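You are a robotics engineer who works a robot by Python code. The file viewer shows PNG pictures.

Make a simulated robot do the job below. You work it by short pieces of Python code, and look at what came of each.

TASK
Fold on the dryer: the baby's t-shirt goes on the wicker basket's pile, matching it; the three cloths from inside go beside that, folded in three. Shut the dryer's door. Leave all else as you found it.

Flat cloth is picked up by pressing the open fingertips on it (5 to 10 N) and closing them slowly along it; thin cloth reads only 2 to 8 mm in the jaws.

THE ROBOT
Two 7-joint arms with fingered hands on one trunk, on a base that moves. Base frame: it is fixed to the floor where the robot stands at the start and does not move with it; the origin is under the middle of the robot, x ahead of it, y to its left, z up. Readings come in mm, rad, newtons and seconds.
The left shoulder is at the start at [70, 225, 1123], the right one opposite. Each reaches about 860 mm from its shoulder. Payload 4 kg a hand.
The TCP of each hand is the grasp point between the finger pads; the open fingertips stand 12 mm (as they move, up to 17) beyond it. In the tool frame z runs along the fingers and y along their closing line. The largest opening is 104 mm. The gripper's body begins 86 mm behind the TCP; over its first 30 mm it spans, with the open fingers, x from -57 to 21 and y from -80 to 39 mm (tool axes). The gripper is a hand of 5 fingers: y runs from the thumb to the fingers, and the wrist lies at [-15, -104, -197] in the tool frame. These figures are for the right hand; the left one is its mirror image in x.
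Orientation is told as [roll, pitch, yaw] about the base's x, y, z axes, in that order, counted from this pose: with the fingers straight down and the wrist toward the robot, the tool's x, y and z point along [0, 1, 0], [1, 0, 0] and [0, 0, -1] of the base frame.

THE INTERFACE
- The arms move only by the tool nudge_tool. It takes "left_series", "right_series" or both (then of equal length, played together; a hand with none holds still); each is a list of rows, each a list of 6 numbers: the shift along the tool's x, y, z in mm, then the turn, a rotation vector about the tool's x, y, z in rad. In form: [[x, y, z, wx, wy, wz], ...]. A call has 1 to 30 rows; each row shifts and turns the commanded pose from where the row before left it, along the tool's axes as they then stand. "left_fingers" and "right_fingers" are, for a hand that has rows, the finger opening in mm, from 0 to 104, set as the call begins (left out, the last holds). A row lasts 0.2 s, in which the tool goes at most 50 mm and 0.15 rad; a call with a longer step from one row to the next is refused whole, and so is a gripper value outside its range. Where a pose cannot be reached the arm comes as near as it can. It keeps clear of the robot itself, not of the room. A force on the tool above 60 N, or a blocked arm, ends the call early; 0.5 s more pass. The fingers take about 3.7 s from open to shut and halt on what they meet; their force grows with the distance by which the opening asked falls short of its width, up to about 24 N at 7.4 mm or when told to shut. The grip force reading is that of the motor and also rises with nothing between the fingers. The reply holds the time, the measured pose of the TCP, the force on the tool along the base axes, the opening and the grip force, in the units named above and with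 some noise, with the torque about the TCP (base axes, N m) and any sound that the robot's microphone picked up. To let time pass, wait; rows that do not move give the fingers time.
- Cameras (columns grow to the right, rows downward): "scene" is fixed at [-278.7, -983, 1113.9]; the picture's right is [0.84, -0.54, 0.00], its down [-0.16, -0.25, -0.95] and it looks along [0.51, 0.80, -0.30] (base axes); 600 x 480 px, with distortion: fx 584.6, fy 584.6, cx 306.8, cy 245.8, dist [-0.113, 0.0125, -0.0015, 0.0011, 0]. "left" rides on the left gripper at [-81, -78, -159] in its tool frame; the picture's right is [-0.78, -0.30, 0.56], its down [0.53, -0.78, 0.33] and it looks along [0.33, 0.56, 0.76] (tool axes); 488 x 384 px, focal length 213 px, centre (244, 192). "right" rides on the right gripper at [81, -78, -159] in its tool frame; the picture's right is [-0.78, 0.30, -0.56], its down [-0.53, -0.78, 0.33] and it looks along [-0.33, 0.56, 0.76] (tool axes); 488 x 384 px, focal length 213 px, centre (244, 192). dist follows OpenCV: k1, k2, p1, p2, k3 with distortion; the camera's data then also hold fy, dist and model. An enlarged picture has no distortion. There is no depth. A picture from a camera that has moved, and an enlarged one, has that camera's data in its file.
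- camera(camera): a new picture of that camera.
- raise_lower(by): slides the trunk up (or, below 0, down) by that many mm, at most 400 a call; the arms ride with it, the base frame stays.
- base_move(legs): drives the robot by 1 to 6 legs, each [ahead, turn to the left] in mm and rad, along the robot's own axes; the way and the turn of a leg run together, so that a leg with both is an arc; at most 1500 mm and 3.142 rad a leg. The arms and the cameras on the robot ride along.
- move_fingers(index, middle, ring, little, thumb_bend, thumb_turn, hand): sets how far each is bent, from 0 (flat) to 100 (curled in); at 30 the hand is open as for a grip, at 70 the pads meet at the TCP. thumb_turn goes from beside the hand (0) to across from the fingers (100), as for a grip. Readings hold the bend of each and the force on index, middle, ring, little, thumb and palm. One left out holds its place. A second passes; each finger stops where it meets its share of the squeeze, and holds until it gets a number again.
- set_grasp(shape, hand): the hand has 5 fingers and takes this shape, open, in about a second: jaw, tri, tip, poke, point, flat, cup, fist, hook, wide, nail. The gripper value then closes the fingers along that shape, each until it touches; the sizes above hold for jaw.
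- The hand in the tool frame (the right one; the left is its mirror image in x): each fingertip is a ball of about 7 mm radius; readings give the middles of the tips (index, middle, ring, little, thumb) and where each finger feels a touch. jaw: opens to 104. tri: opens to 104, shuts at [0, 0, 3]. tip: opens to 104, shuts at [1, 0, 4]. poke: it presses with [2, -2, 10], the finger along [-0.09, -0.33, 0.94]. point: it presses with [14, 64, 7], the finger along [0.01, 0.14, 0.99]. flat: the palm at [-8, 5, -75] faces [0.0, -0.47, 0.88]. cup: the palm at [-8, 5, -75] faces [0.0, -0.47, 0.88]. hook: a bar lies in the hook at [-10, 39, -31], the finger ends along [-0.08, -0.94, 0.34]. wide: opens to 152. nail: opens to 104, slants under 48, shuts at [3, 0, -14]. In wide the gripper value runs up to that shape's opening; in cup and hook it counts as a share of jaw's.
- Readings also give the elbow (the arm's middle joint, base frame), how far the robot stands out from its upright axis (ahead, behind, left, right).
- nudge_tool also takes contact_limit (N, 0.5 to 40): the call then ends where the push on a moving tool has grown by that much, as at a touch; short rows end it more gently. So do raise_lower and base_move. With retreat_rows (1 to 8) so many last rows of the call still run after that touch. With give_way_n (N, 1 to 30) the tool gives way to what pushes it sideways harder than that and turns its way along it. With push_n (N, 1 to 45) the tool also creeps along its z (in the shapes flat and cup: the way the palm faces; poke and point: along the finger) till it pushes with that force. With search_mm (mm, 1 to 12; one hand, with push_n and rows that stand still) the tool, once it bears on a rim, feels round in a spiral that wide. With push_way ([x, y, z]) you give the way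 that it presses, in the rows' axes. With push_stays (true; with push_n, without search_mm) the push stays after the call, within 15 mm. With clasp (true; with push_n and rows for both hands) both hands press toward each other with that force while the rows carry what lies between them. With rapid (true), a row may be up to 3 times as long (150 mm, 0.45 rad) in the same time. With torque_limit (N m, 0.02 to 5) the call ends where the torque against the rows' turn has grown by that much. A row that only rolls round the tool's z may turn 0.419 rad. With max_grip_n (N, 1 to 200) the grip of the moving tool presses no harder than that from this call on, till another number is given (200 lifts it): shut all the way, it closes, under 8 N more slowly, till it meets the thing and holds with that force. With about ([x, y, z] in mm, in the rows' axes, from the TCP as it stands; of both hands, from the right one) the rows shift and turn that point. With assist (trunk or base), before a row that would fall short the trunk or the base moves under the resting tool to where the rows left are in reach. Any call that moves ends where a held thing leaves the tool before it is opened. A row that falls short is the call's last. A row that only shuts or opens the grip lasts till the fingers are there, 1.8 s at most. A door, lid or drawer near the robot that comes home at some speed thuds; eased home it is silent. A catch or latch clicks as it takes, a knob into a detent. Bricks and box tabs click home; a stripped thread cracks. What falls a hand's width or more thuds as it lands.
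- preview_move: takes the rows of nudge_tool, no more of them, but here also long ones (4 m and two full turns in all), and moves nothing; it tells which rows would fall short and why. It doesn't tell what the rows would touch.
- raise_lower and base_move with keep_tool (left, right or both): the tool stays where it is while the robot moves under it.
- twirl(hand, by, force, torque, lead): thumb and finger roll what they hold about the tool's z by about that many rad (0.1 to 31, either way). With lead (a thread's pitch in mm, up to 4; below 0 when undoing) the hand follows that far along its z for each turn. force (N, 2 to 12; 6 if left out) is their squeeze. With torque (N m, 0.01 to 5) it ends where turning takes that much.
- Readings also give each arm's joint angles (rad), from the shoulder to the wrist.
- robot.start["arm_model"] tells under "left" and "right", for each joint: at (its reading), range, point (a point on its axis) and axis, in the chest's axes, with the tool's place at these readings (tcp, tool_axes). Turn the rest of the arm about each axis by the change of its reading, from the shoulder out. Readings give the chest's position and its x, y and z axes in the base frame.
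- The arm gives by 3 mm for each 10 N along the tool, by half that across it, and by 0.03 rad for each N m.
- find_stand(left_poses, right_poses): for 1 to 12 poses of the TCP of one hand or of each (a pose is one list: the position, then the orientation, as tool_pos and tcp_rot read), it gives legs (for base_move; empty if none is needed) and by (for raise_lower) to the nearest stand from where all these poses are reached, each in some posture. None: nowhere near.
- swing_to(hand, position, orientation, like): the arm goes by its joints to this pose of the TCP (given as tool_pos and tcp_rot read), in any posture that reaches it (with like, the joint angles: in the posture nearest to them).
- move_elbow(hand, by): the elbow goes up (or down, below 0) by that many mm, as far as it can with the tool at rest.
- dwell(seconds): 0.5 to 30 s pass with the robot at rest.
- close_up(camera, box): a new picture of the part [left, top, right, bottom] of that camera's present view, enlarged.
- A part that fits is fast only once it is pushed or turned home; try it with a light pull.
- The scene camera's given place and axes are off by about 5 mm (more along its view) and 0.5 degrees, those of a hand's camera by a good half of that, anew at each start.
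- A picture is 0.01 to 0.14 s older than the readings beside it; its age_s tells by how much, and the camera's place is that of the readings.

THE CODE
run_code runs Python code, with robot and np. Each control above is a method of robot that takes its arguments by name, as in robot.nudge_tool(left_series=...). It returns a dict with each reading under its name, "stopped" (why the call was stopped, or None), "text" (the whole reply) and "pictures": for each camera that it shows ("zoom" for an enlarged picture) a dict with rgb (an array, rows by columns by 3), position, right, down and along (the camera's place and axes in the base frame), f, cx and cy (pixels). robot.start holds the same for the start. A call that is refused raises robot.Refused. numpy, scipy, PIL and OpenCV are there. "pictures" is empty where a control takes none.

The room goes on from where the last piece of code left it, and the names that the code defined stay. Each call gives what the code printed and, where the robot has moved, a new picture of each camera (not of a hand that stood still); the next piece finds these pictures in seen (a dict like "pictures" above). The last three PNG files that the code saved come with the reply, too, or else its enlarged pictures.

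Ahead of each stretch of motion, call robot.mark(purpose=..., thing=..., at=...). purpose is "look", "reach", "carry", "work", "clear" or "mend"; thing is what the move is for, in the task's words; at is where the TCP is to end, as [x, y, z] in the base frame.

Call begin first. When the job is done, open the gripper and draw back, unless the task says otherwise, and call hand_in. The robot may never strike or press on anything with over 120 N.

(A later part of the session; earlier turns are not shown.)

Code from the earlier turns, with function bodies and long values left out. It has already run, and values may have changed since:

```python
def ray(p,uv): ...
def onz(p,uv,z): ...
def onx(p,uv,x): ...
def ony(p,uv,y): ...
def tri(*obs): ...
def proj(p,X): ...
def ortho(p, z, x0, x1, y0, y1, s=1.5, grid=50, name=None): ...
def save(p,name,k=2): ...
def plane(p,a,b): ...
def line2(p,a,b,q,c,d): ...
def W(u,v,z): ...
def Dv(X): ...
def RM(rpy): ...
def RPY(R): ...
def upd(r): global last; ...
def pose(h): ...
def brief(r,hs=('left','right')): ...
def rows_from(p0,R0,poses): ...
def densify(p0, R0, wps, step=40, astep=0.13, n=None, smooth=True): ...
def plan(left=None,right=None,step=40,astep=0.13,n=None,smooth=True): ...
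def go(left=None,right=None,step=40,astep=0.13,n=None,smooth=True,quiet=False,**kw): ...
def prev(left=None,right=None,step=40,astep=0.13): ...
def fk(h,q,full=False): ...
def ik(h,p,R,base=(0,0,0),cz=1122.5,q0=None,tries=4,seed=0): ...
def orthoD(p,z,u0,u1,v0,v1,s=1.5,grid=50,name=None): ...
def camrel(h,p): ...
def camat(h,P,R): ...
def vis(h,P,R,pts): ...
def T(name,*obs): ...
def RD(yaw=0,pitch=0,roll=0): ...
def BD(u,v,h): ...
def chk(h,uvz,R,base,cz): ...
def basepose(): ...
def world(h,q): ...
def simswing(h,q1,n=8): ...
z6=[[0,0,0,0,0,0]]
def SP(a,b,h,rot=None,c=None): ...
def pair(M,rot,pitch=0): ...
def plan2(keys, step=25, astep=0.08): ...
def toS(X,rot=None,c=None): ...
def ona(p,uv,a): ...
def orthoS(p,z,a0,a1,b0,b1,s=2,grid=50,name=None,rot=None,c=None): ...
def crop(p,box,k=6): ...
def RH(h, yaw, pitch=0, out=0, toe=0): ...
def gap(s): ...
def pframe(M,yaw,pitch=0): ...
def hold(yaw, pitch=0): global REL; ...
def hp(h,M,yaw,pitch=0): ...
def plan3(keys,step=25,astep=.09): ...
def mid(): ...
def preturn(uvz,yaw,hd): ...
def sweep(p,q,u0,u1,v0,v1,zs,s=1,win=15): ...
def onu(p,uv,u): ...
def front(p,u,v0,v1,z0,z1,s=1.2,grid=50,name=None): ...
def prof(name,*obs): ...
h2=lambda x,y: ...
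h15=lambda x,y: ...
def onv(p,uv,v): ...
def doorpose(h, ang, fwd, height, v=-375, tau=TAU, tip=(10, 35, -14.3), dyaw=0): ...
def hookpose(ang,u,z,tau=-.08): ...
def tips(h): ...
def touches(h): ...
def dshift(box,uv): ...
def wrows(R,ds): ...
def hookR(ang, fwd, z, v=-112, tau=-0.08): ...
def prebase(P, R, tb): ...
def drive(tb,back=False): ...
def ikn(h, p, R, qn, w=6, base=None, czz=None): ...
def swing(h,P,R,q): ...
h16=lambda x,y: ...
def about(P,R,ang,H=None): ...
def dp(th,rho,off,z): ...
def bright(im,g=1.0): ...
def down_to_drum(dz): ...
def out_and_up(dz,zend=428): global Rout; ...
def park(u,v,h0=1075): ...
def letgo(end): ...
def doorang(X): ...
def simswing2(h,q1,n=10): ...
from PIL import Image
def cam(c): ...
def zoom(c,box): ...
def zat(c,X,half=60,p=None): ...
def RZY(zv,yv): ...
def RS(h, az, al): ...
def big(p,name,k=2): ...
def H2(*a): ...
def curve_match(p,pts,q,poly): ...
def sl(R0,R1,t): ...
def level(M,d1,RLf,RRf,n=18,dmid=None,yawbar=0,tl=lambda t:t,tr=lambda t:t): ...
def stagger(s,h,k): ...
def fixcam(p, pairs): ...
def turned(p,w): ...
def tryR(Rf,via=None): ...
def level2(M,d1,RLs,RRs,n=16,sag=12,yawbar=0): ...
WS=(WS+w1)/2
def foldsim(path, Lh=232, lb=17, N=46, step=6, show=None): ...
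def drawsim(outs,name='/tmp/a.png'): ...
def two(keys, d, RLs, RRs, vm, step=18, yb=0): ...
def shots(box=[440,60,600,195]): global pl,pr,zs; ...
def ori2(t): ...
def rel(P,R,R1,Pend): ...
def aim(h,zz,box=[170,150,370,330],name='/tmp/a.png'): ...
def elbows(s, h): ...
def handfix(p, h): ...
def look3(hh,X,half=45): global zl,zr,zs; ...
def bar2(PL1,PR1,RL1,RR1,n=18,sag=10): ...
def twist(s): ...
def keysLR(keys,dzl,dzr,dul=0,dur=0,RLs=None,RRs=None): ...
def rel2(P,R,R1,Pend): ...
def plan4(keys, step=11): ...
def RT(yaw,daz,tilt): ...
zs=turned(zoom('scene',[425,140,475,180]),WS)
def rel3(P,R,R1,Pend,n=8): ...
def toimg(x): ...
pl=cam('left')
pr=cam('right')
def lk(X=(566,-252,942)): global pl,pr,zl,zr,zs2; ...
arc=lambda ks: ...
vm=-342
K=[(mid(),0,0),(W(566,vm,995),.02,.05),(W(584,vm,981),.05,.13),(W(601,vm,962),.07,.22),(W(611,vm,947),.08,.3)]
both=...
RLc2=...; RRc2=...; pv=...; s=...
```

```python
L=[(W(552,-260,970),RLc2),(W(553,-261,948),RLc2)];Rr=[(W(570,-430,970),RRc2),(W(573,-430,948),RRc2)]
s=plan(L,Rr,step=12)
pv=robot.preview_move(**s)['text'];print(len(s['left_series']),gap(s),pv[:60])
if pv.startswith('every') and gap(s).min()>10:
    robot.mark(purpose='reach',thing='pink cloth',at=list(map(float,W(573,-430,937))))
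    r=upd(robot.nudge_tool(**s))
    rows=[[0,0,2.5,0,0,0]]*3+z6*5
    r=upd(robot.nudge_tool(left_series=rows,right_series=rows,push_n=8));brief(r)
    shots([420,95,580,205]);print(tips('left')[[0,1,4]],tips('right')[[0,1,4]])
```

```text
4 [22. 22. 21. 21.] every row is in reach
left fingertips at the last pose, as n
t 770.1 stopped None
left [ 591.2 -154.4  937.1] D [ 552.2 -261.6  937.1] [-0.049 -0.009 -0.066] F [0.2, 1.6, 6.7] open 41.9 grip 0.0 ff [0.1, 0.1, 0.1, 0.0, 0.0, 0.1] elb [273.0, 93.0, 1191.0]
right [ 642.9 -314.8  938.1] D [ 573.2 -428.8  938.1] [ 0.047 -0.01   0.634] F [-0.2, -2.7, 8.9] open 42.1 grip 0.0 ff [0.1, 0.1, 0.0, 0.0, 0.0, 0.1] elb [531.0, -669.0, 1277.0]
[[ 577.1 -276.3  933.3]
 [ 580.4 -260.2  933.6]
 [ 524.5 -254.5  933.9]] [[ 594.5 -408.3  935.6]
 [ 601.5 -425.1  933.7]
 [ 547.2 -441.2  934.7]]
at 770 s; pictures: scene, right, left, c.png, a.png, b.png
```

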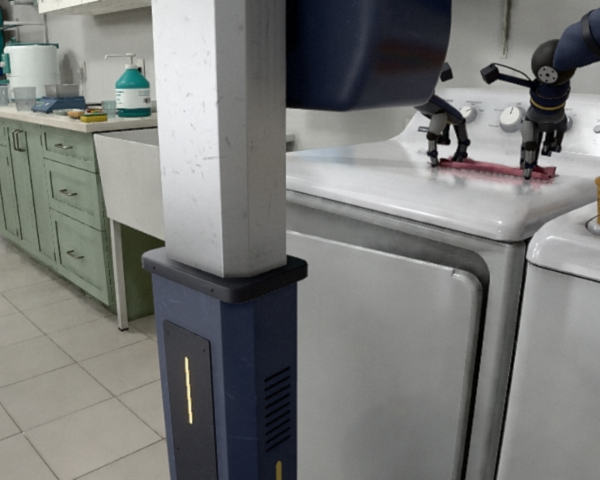

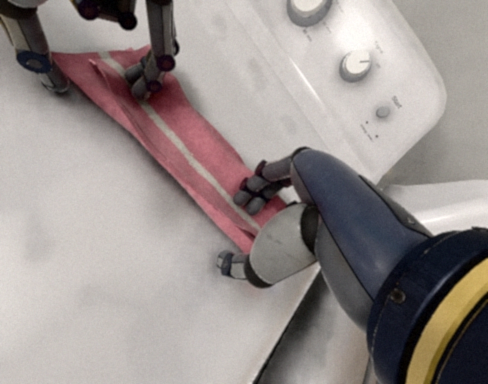

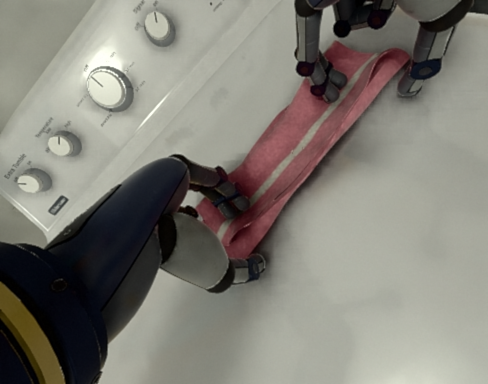

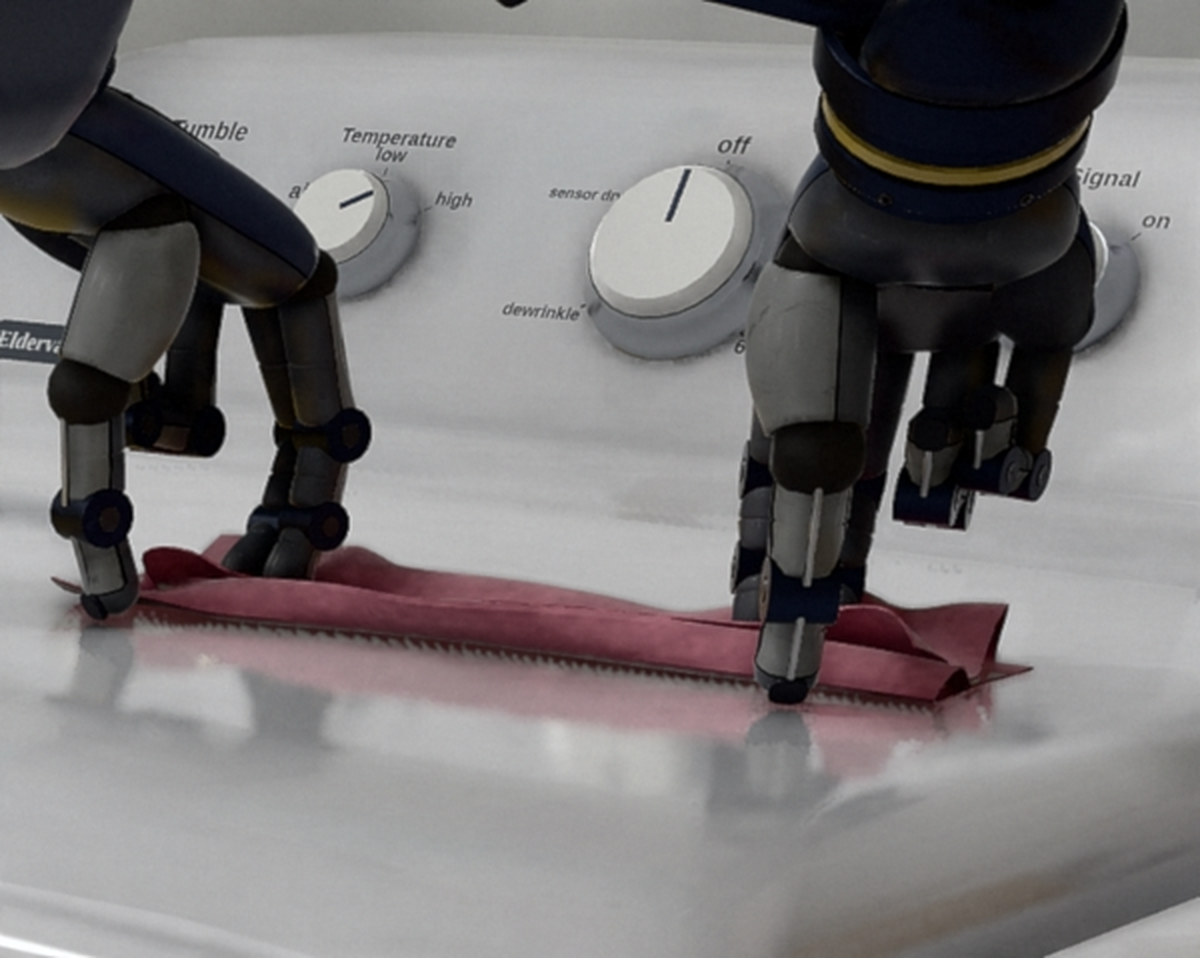

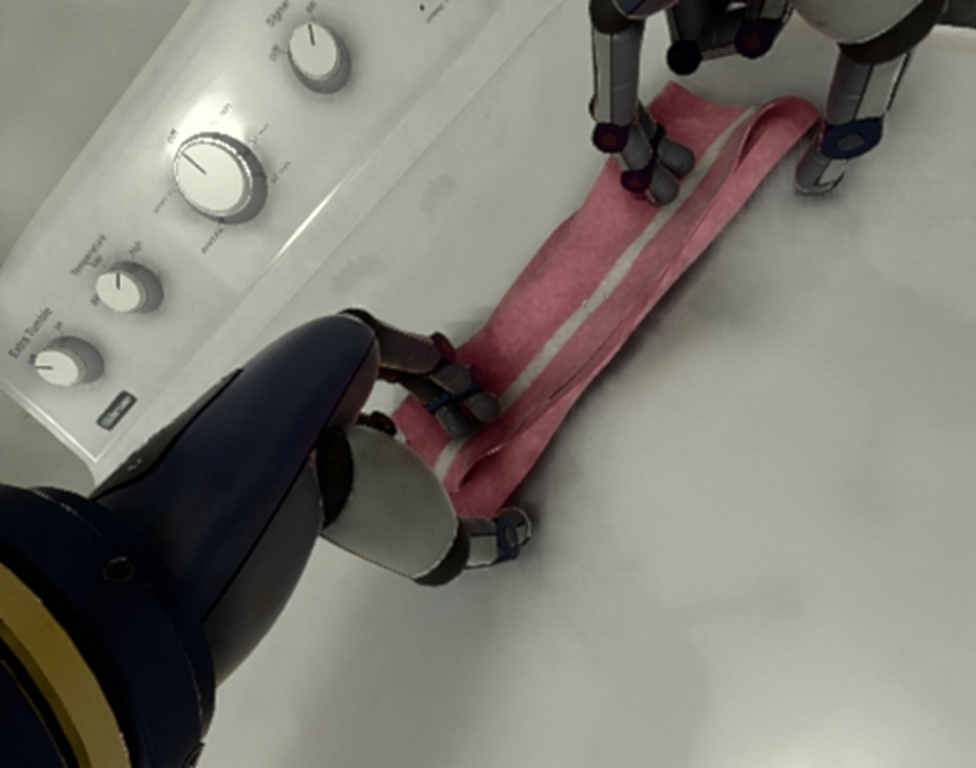

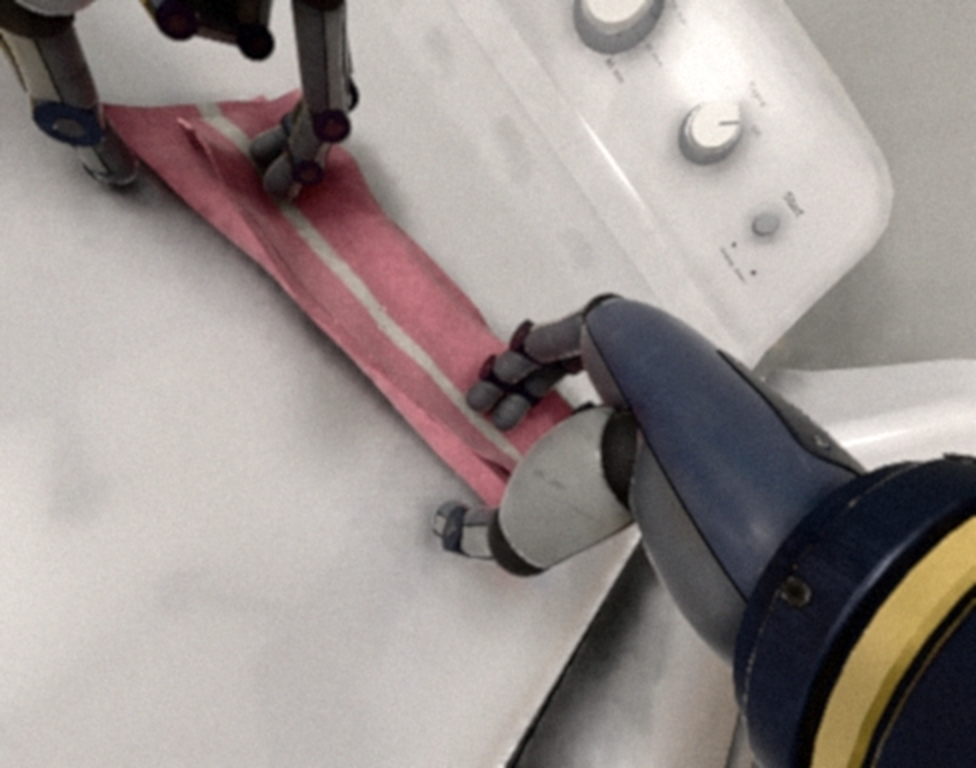

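```python
robot.mark(purpose='work',thing='pink cloth (pinch)',at=list(map(float,W(583,-426,937))))
rows=[[0,1.5,0,0,0,0]]*7+z6*3
r=upd(robot.nudge_tool(left_series=rows,right_series=rows,push_n=8,left_fingers=0,right_fingers=0,max_grip_n=14));brief(r)
dl,dr=Dv(pose('left')[0]),Dv(pose('right')[0]);y0=np.arctan2(dr[0]-dl[0],dl[1]-dr[1]);print('yaw',y0)
M0=hold(y0)
s=plan3([(M0,y0),(M0+W(3,0,18),y0),(M0+W(18,0,55),y0),(M0+W(42,-4,100),y0)],step=18)
pv=robot.preview_move(**s)['text'];print(pv[:40])
if pv.startswith('every'):
    robot.mark(purpose='carry',thing='pink cloth',at=list(map(float,W(610,-870,1100))))
    r=upd(robot.nudge_tool(**s));brief(r)
shots([430,80,590,200])
```

```text
t 772.6 stopped None
left [ 601.6 -156.2  936.9] D [ 562.1 -265.3  936.9] [-0.047 -0.003 -0.061] F [-1.3, -2.4, 5.6] open 1.1 grip 14.5 ff [0.0, 0.0, 0.0, 0.0, 0.1, 0.1] elb [280.0, 87.0, 1190.0]
right [ 650.4 -307.   937.6] D [ 582.  -422.6  937.6] [ 0.051 -0.007  0.634] F [0.4, -0.3, 9.2] open 0.0 grip 14.1 ff [0.0, 0.0, 0.0, 0.0, 0.0, 0.0] elb [533.0, -661.0, 1276.0]
yaw 0.12597184934919362
every row is in reach
left fingertips at
t 774.6 stopped None
left [ 644.1 -151.7 1033. ] D [ 604.7 -268.8 1033. ] [-0.047  0.002 -0.058] F [0.1, -0.6, -1.2] open 0.1 grip 13.7 ff [0.1, 0.1, 0.0, 0.0, 0.1, 0.0] elb [302.0, 77.0, 1238.0]
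right [ 692.4 -304.1 1033.4] D [ 623.8 -427.5 1033.4] [0.049 0.    0.632] F [-1.3, -0.5, 1.3] open 0.0 grip 13.8 ff [0.0, 0.1, 0.0, 0.1, 0.0, 0.1] elb [524.0, -663.0, 1330.0]
at 775 s; pictures: scene, right, left, c.png, a.png, b.png
```

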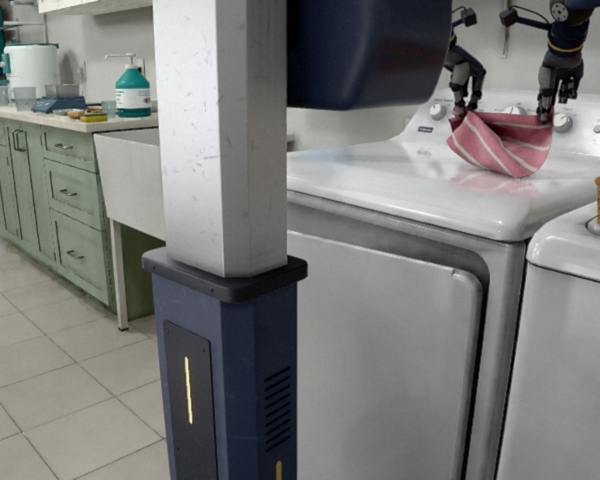

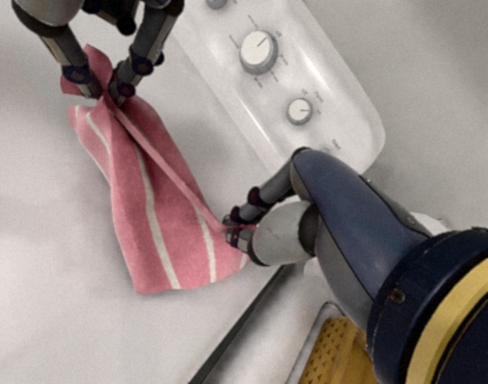

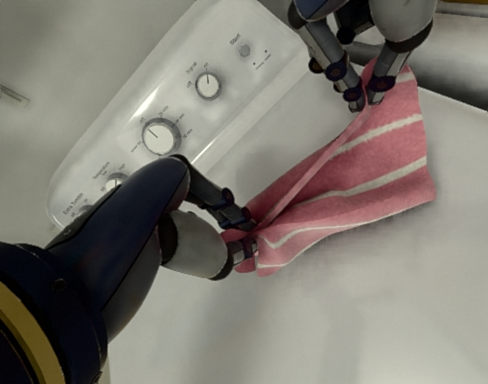

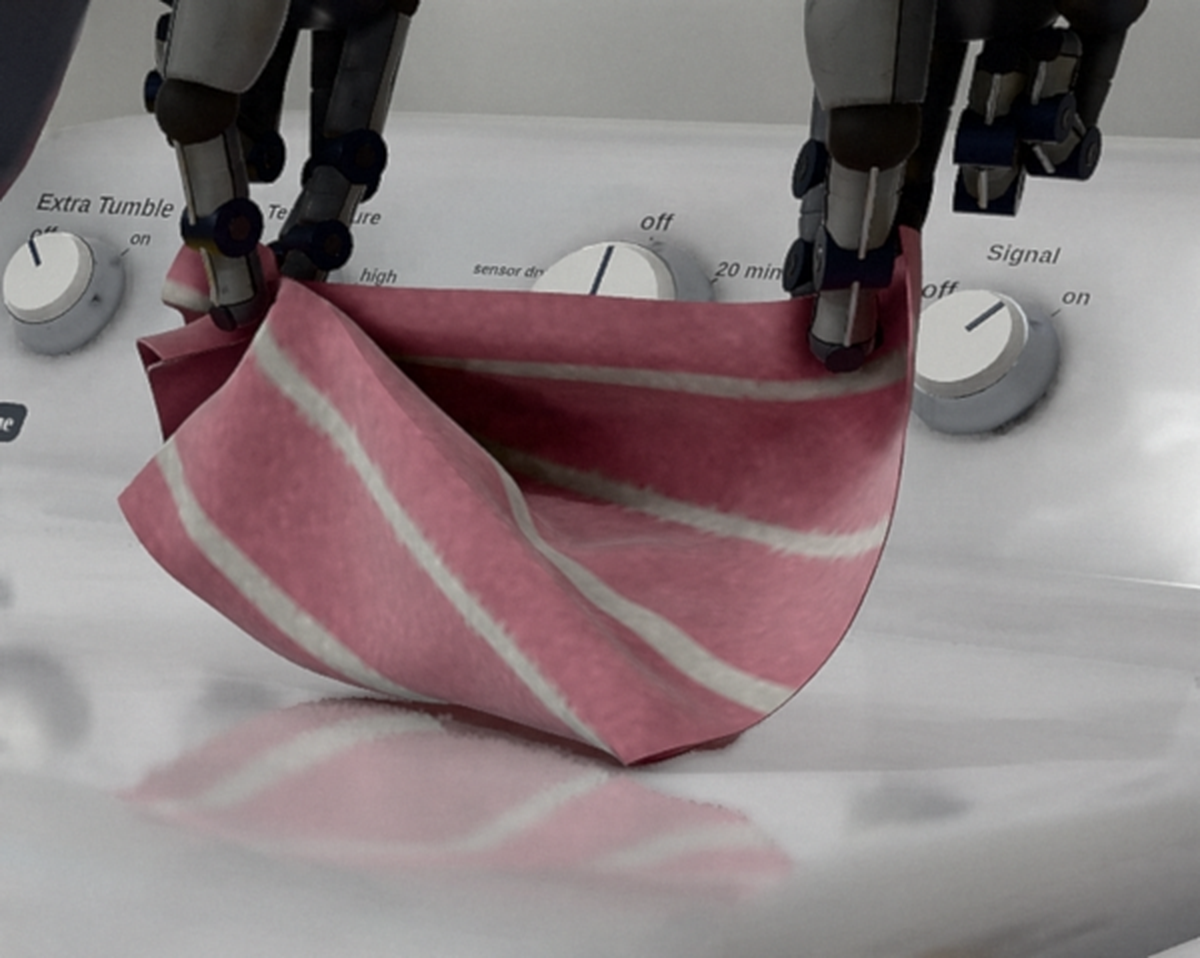

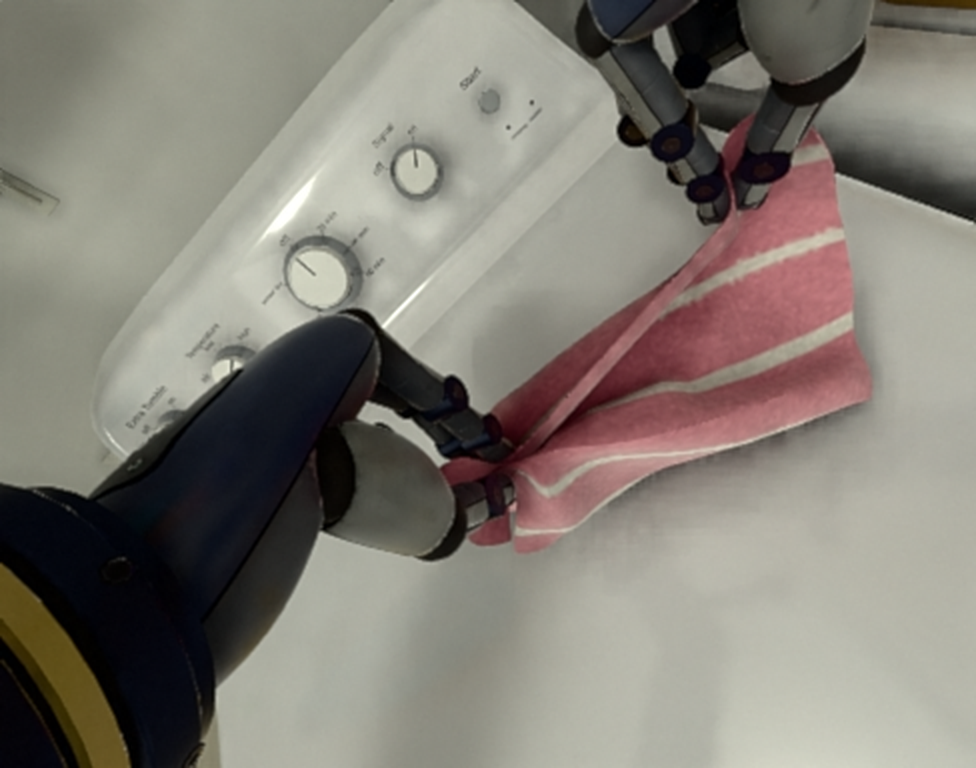

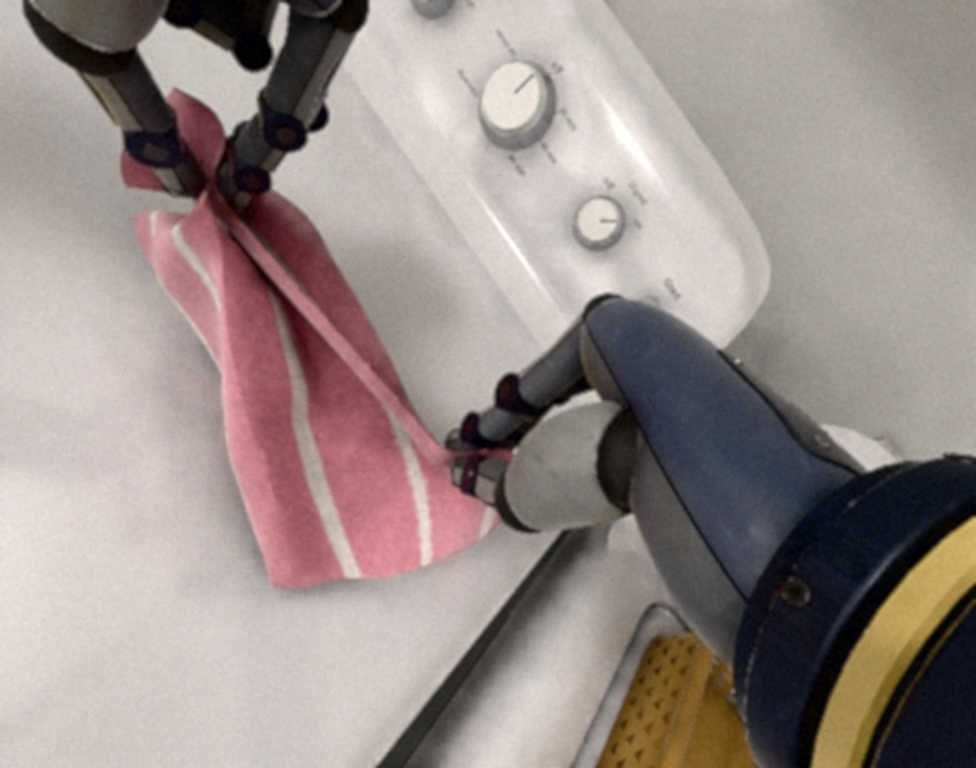

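```python
plf,prf=handfix(pl,'left'),handfix(pr,'right')
T('fold1 right end',(zs,H2(626,765)),(plf,H2(869,400)),(prf,H2(274,588)))
T('bottom left corner',(zs,H2(118,498)),(prf,H2(135,213)))
T('stripe mid',(zs,H2(780,700)),(plf,H2(852,320)),(prf,H2(350,577)))
T('stripe fold2',(zs,H2(884,535)),(plf,H2(842,234)),(prf,H2(426,564)))
z3=turned(zoom('scene',[490,135,560,190]),WS);im=np.clip((z3['rgb'].astype(float)-30)*1.5,0,255).astype(np.uint8);big({'rgb':im},'/tmp/c.png',2)
A=toimg(orthoD(pl,925,490,690,-510,-190,s=3,grid=20));B=toimg(orthoD(pr,925,490,690,-510,-190,s=3,grid=20))
im=Image.new('RGB',(A.width,A.height*2));im.paste(A,(0,0));im.paste(B,(0,A.height));im.save('/tmp/a.png')
```

```text
fold1 right end D [ 542.4 -421.9  927.3] [0.7, 3.2, 3.1]
bottom left corner D [ 585.2 -237.7  976.7] [0.8, 0.8]
stripe mid D [ 572.  -444.4  943.1] [2.2, 2.9, 2.8]
stripe fold2 D [ 593.4 -457.3  984. ] [1.6, 2.9, 2.3]
at 775 s; pictures: c.png, a.png
```

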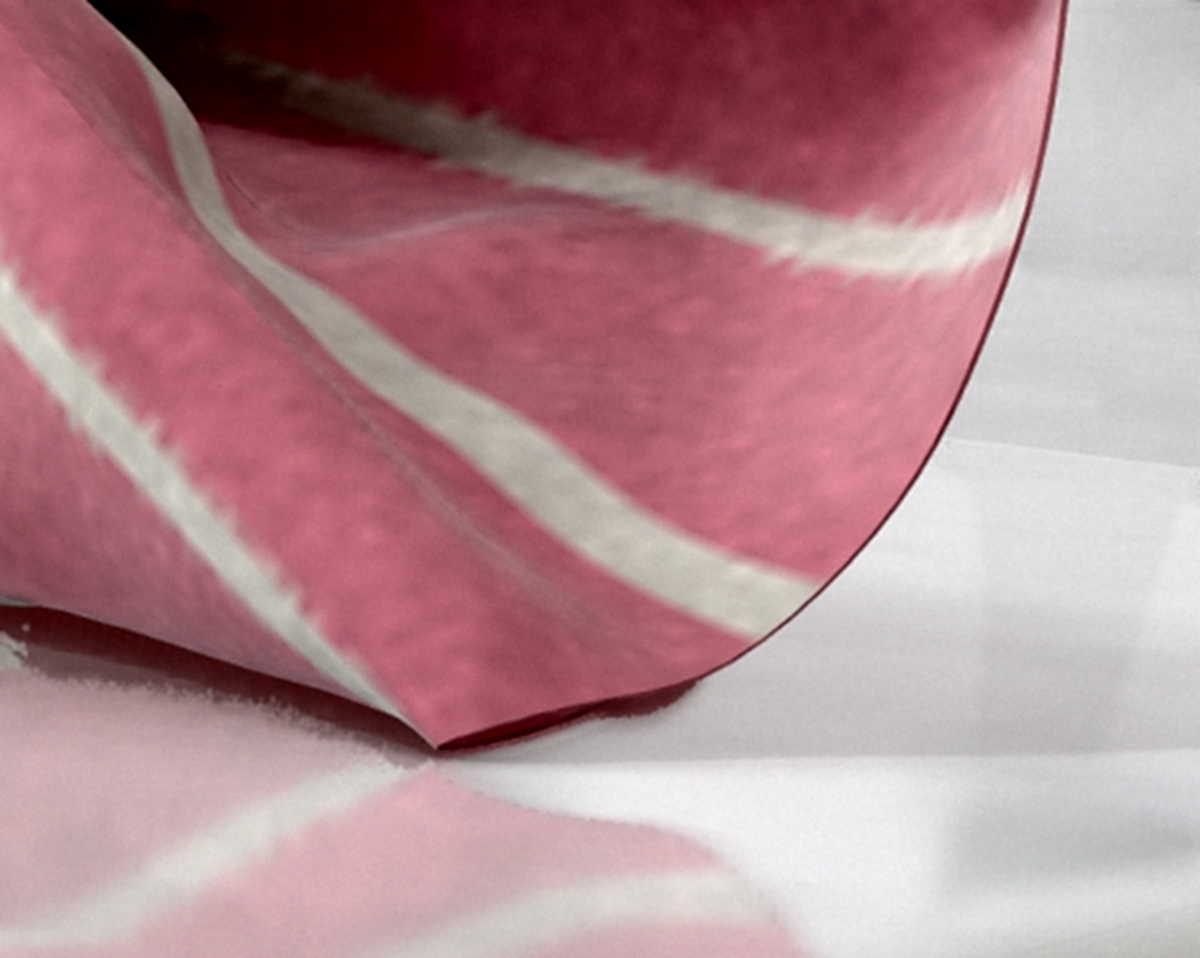

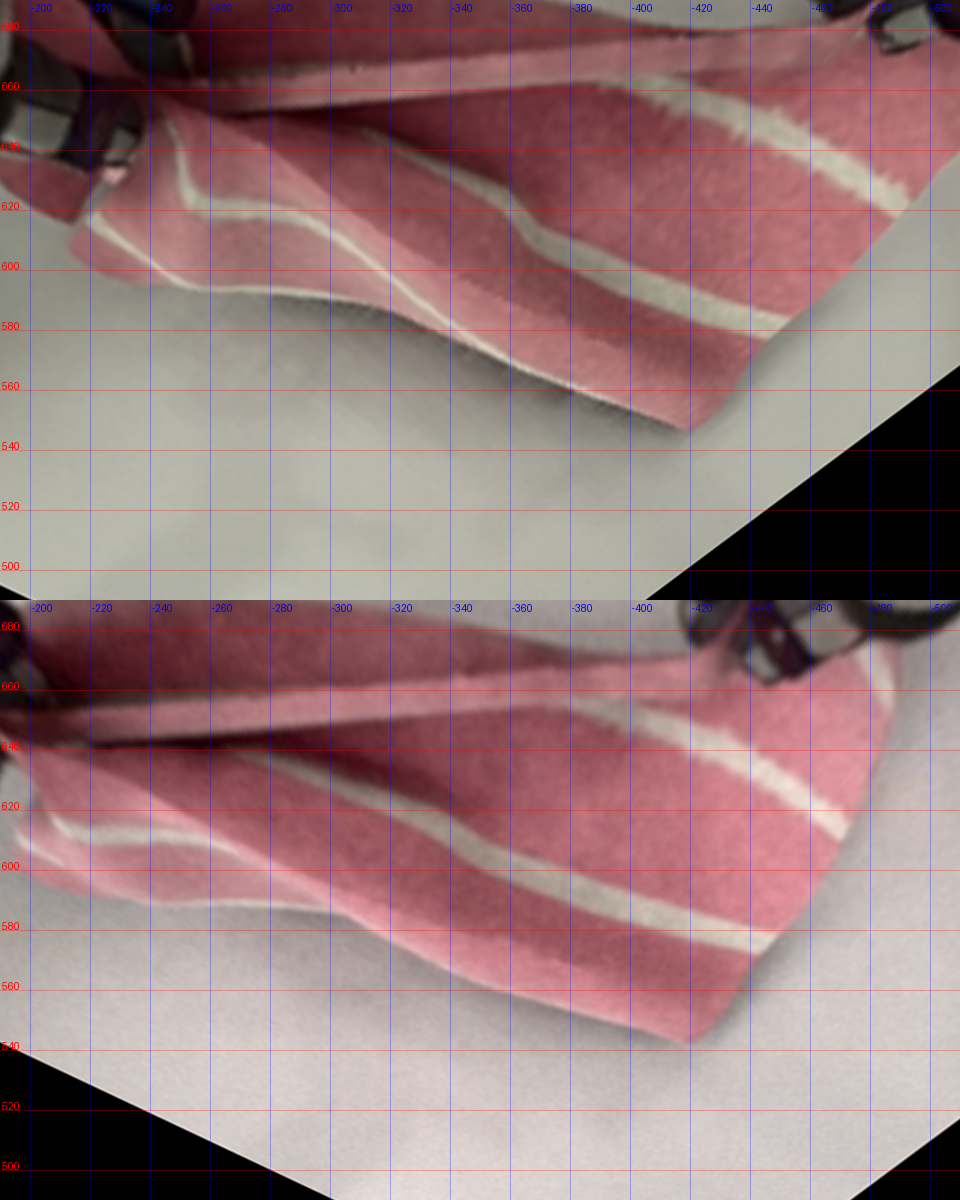

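```python
M=mid();print(Dv(M))
s=plan3([(M,y0),(W(596,-348,1008),y0*.8),(W(577,-349,984),y0*.5),(W(562,-350,968),y0*.25)],step=11)
pv=robot.preview_move(**s)['text'];print(pv[:40])
if pv.startswith('every'):
    robot.mark(purpose='mend',thing='pink cloth (lay back to pinch anew)',at=list(map(float,W(565,-429,968))))
    r=upd(robot.nudge_tool(**s));brief(r)
both(926)
```

```text
[ 614.231 -348.163 1033.2  ]
every row is in reach
left fingertips at
t 777.2 stopped None
left [ 599.6 -161.3  968.1] D [ 559.2 -270.   968.1] [-0.049 -0.009 -0.155] F [0.6, -1.0, 1.1] open 0.1 grip 13.7 ff [0.1, 0.0, 0.0, 0.0, 0.0, 0.0] elb [277.0, 93.0, 1204.0]
right [ 634.8 -317.2  967.7] D [ 564.8 -429.7  967.7] [ 0.056 -0.01   0.541] F [-0.4, 0.5, 0.7] open 0.0 grip 14.1 ff [0.1, 0.0, 0.0, 0.1, 0.0, 0.0] elb [528.0, -673.0, 1298.0]
at 777 s; pictures: scene, right, left, c.png, b.png, a.png
```

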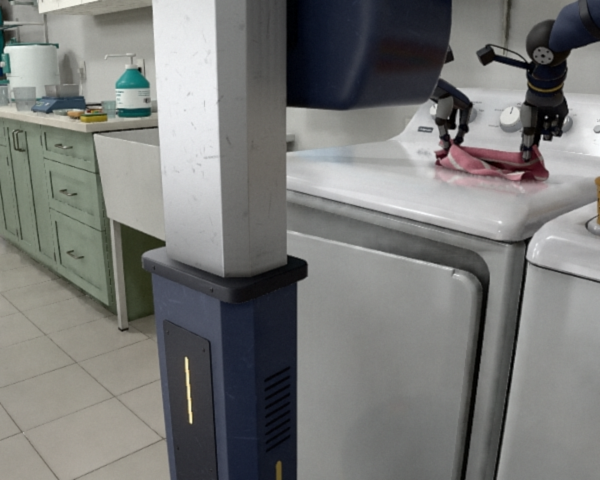

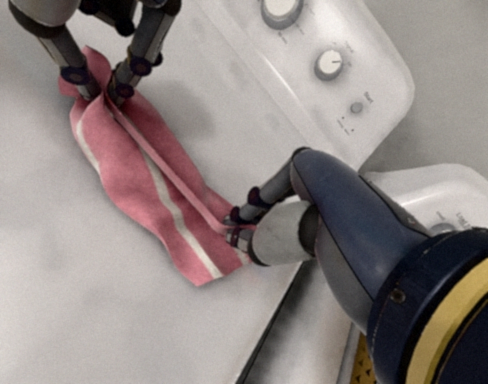

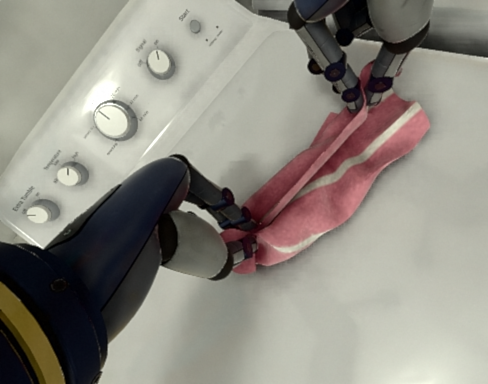

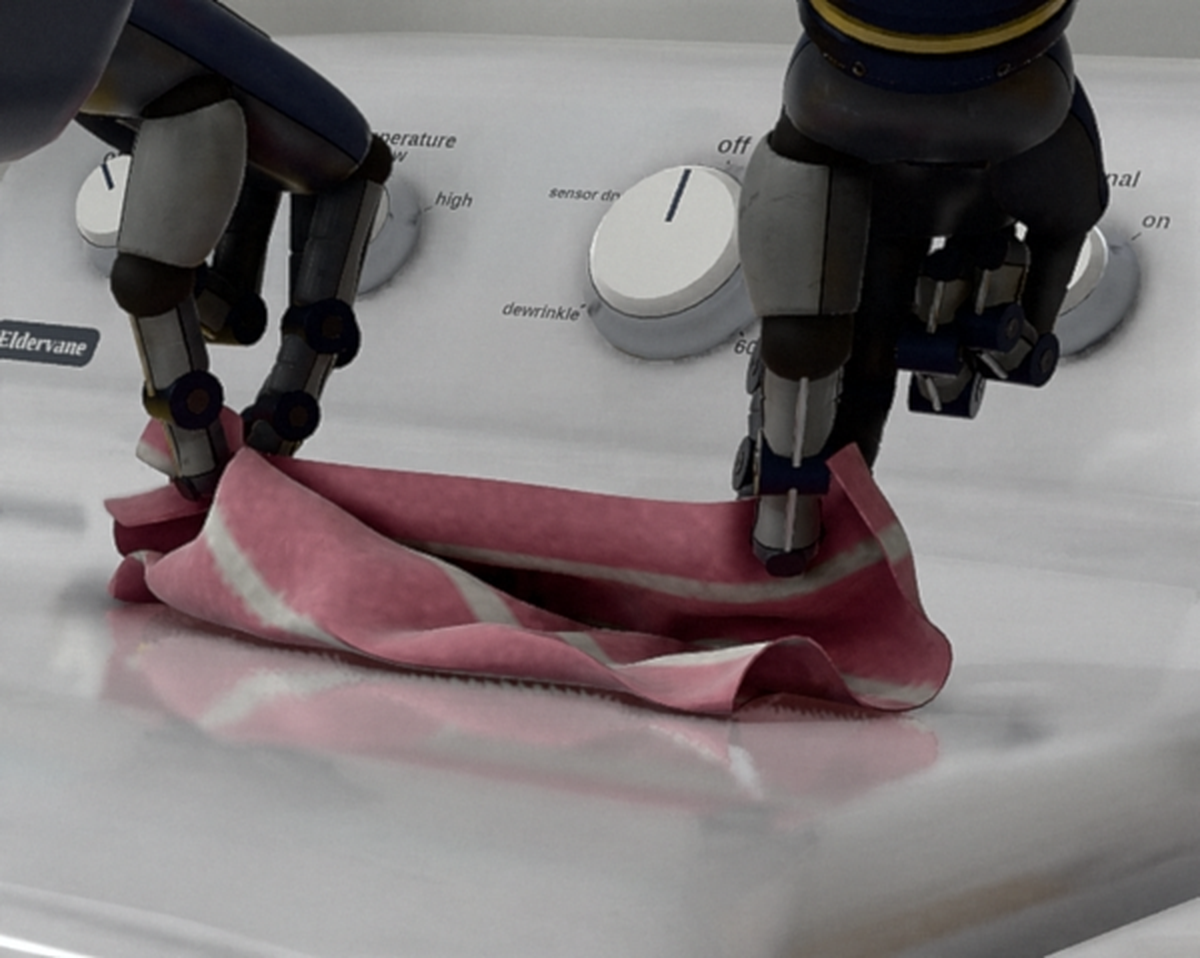

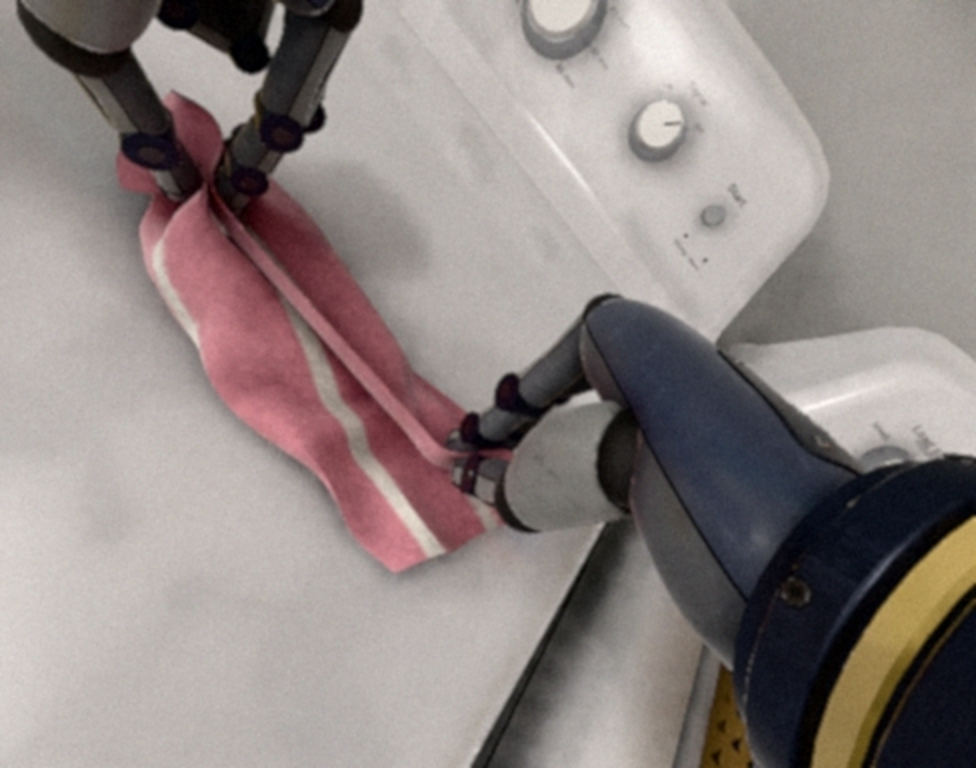

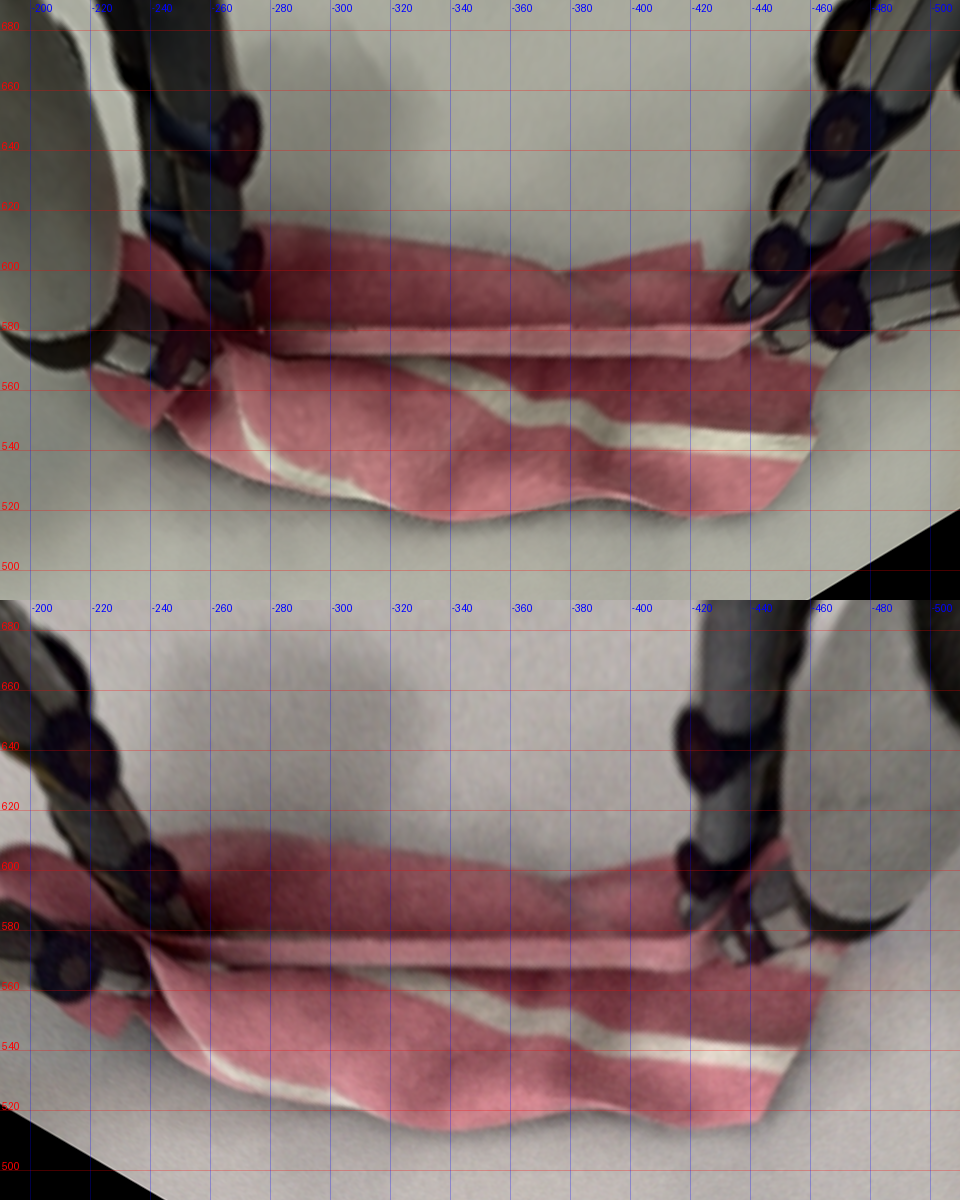

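```python
M=mid();print(Dv(M))
s=plan3([(M,y0*.25),(W(548,-340,966),0),(W(535,-331,960),-.03),(W(527,-326,952),-.04)],step=8)
pv=robot.preview_move(**s)['text'];print(pv[:40]);elbows(s,'right')
if pv.startswith('every'):
    robot.mark(purpose='mend',thing='pink cloth (lay back to pinch anew)',at=list(map(float,W(524,-406,952))))
    r=upd(robot.nudge_tool(**s));brief(r)
both(926,[400,100,560,210],460,660)
```

```text
[ 561.961 -349.824  967.9  ]
every row is in reach
left fingertips at
right margin 0.48 err 0.0 lowest elbow 1280 end q [ 1.68  0.49 -2.05  1.95  0.76 -1.01  1.65] [ 404. -739. 1280.]
t 779.1 stopped None
left [ 567.3 -143.6  951.4] D [ 530.7 -246.6  951.4] [-0.047  0.003 -0.23 ] F [1.4, -2.5, 3.1] open 0.1 grip 14.2 ff [0.0, 0.0, 0.1, 0.0, 0.0, 0.0] elb [248.0, 112.0, 1204.0]
right [ 589.9 -300.9  952.1] D [ 523.7 -405.3  952.1] [ 0.047 -0.007  0.473] F [-0.2, -0.9, 1.8] open 0.0 grip 13.5 ff [0.0, 0.0, 0.0, 0.1, 0.1, 0.1] elb [534.0, -650.0, 1282.0]
at 779 s; pictures: scene, right, left, c.png, b.png, a.png
```

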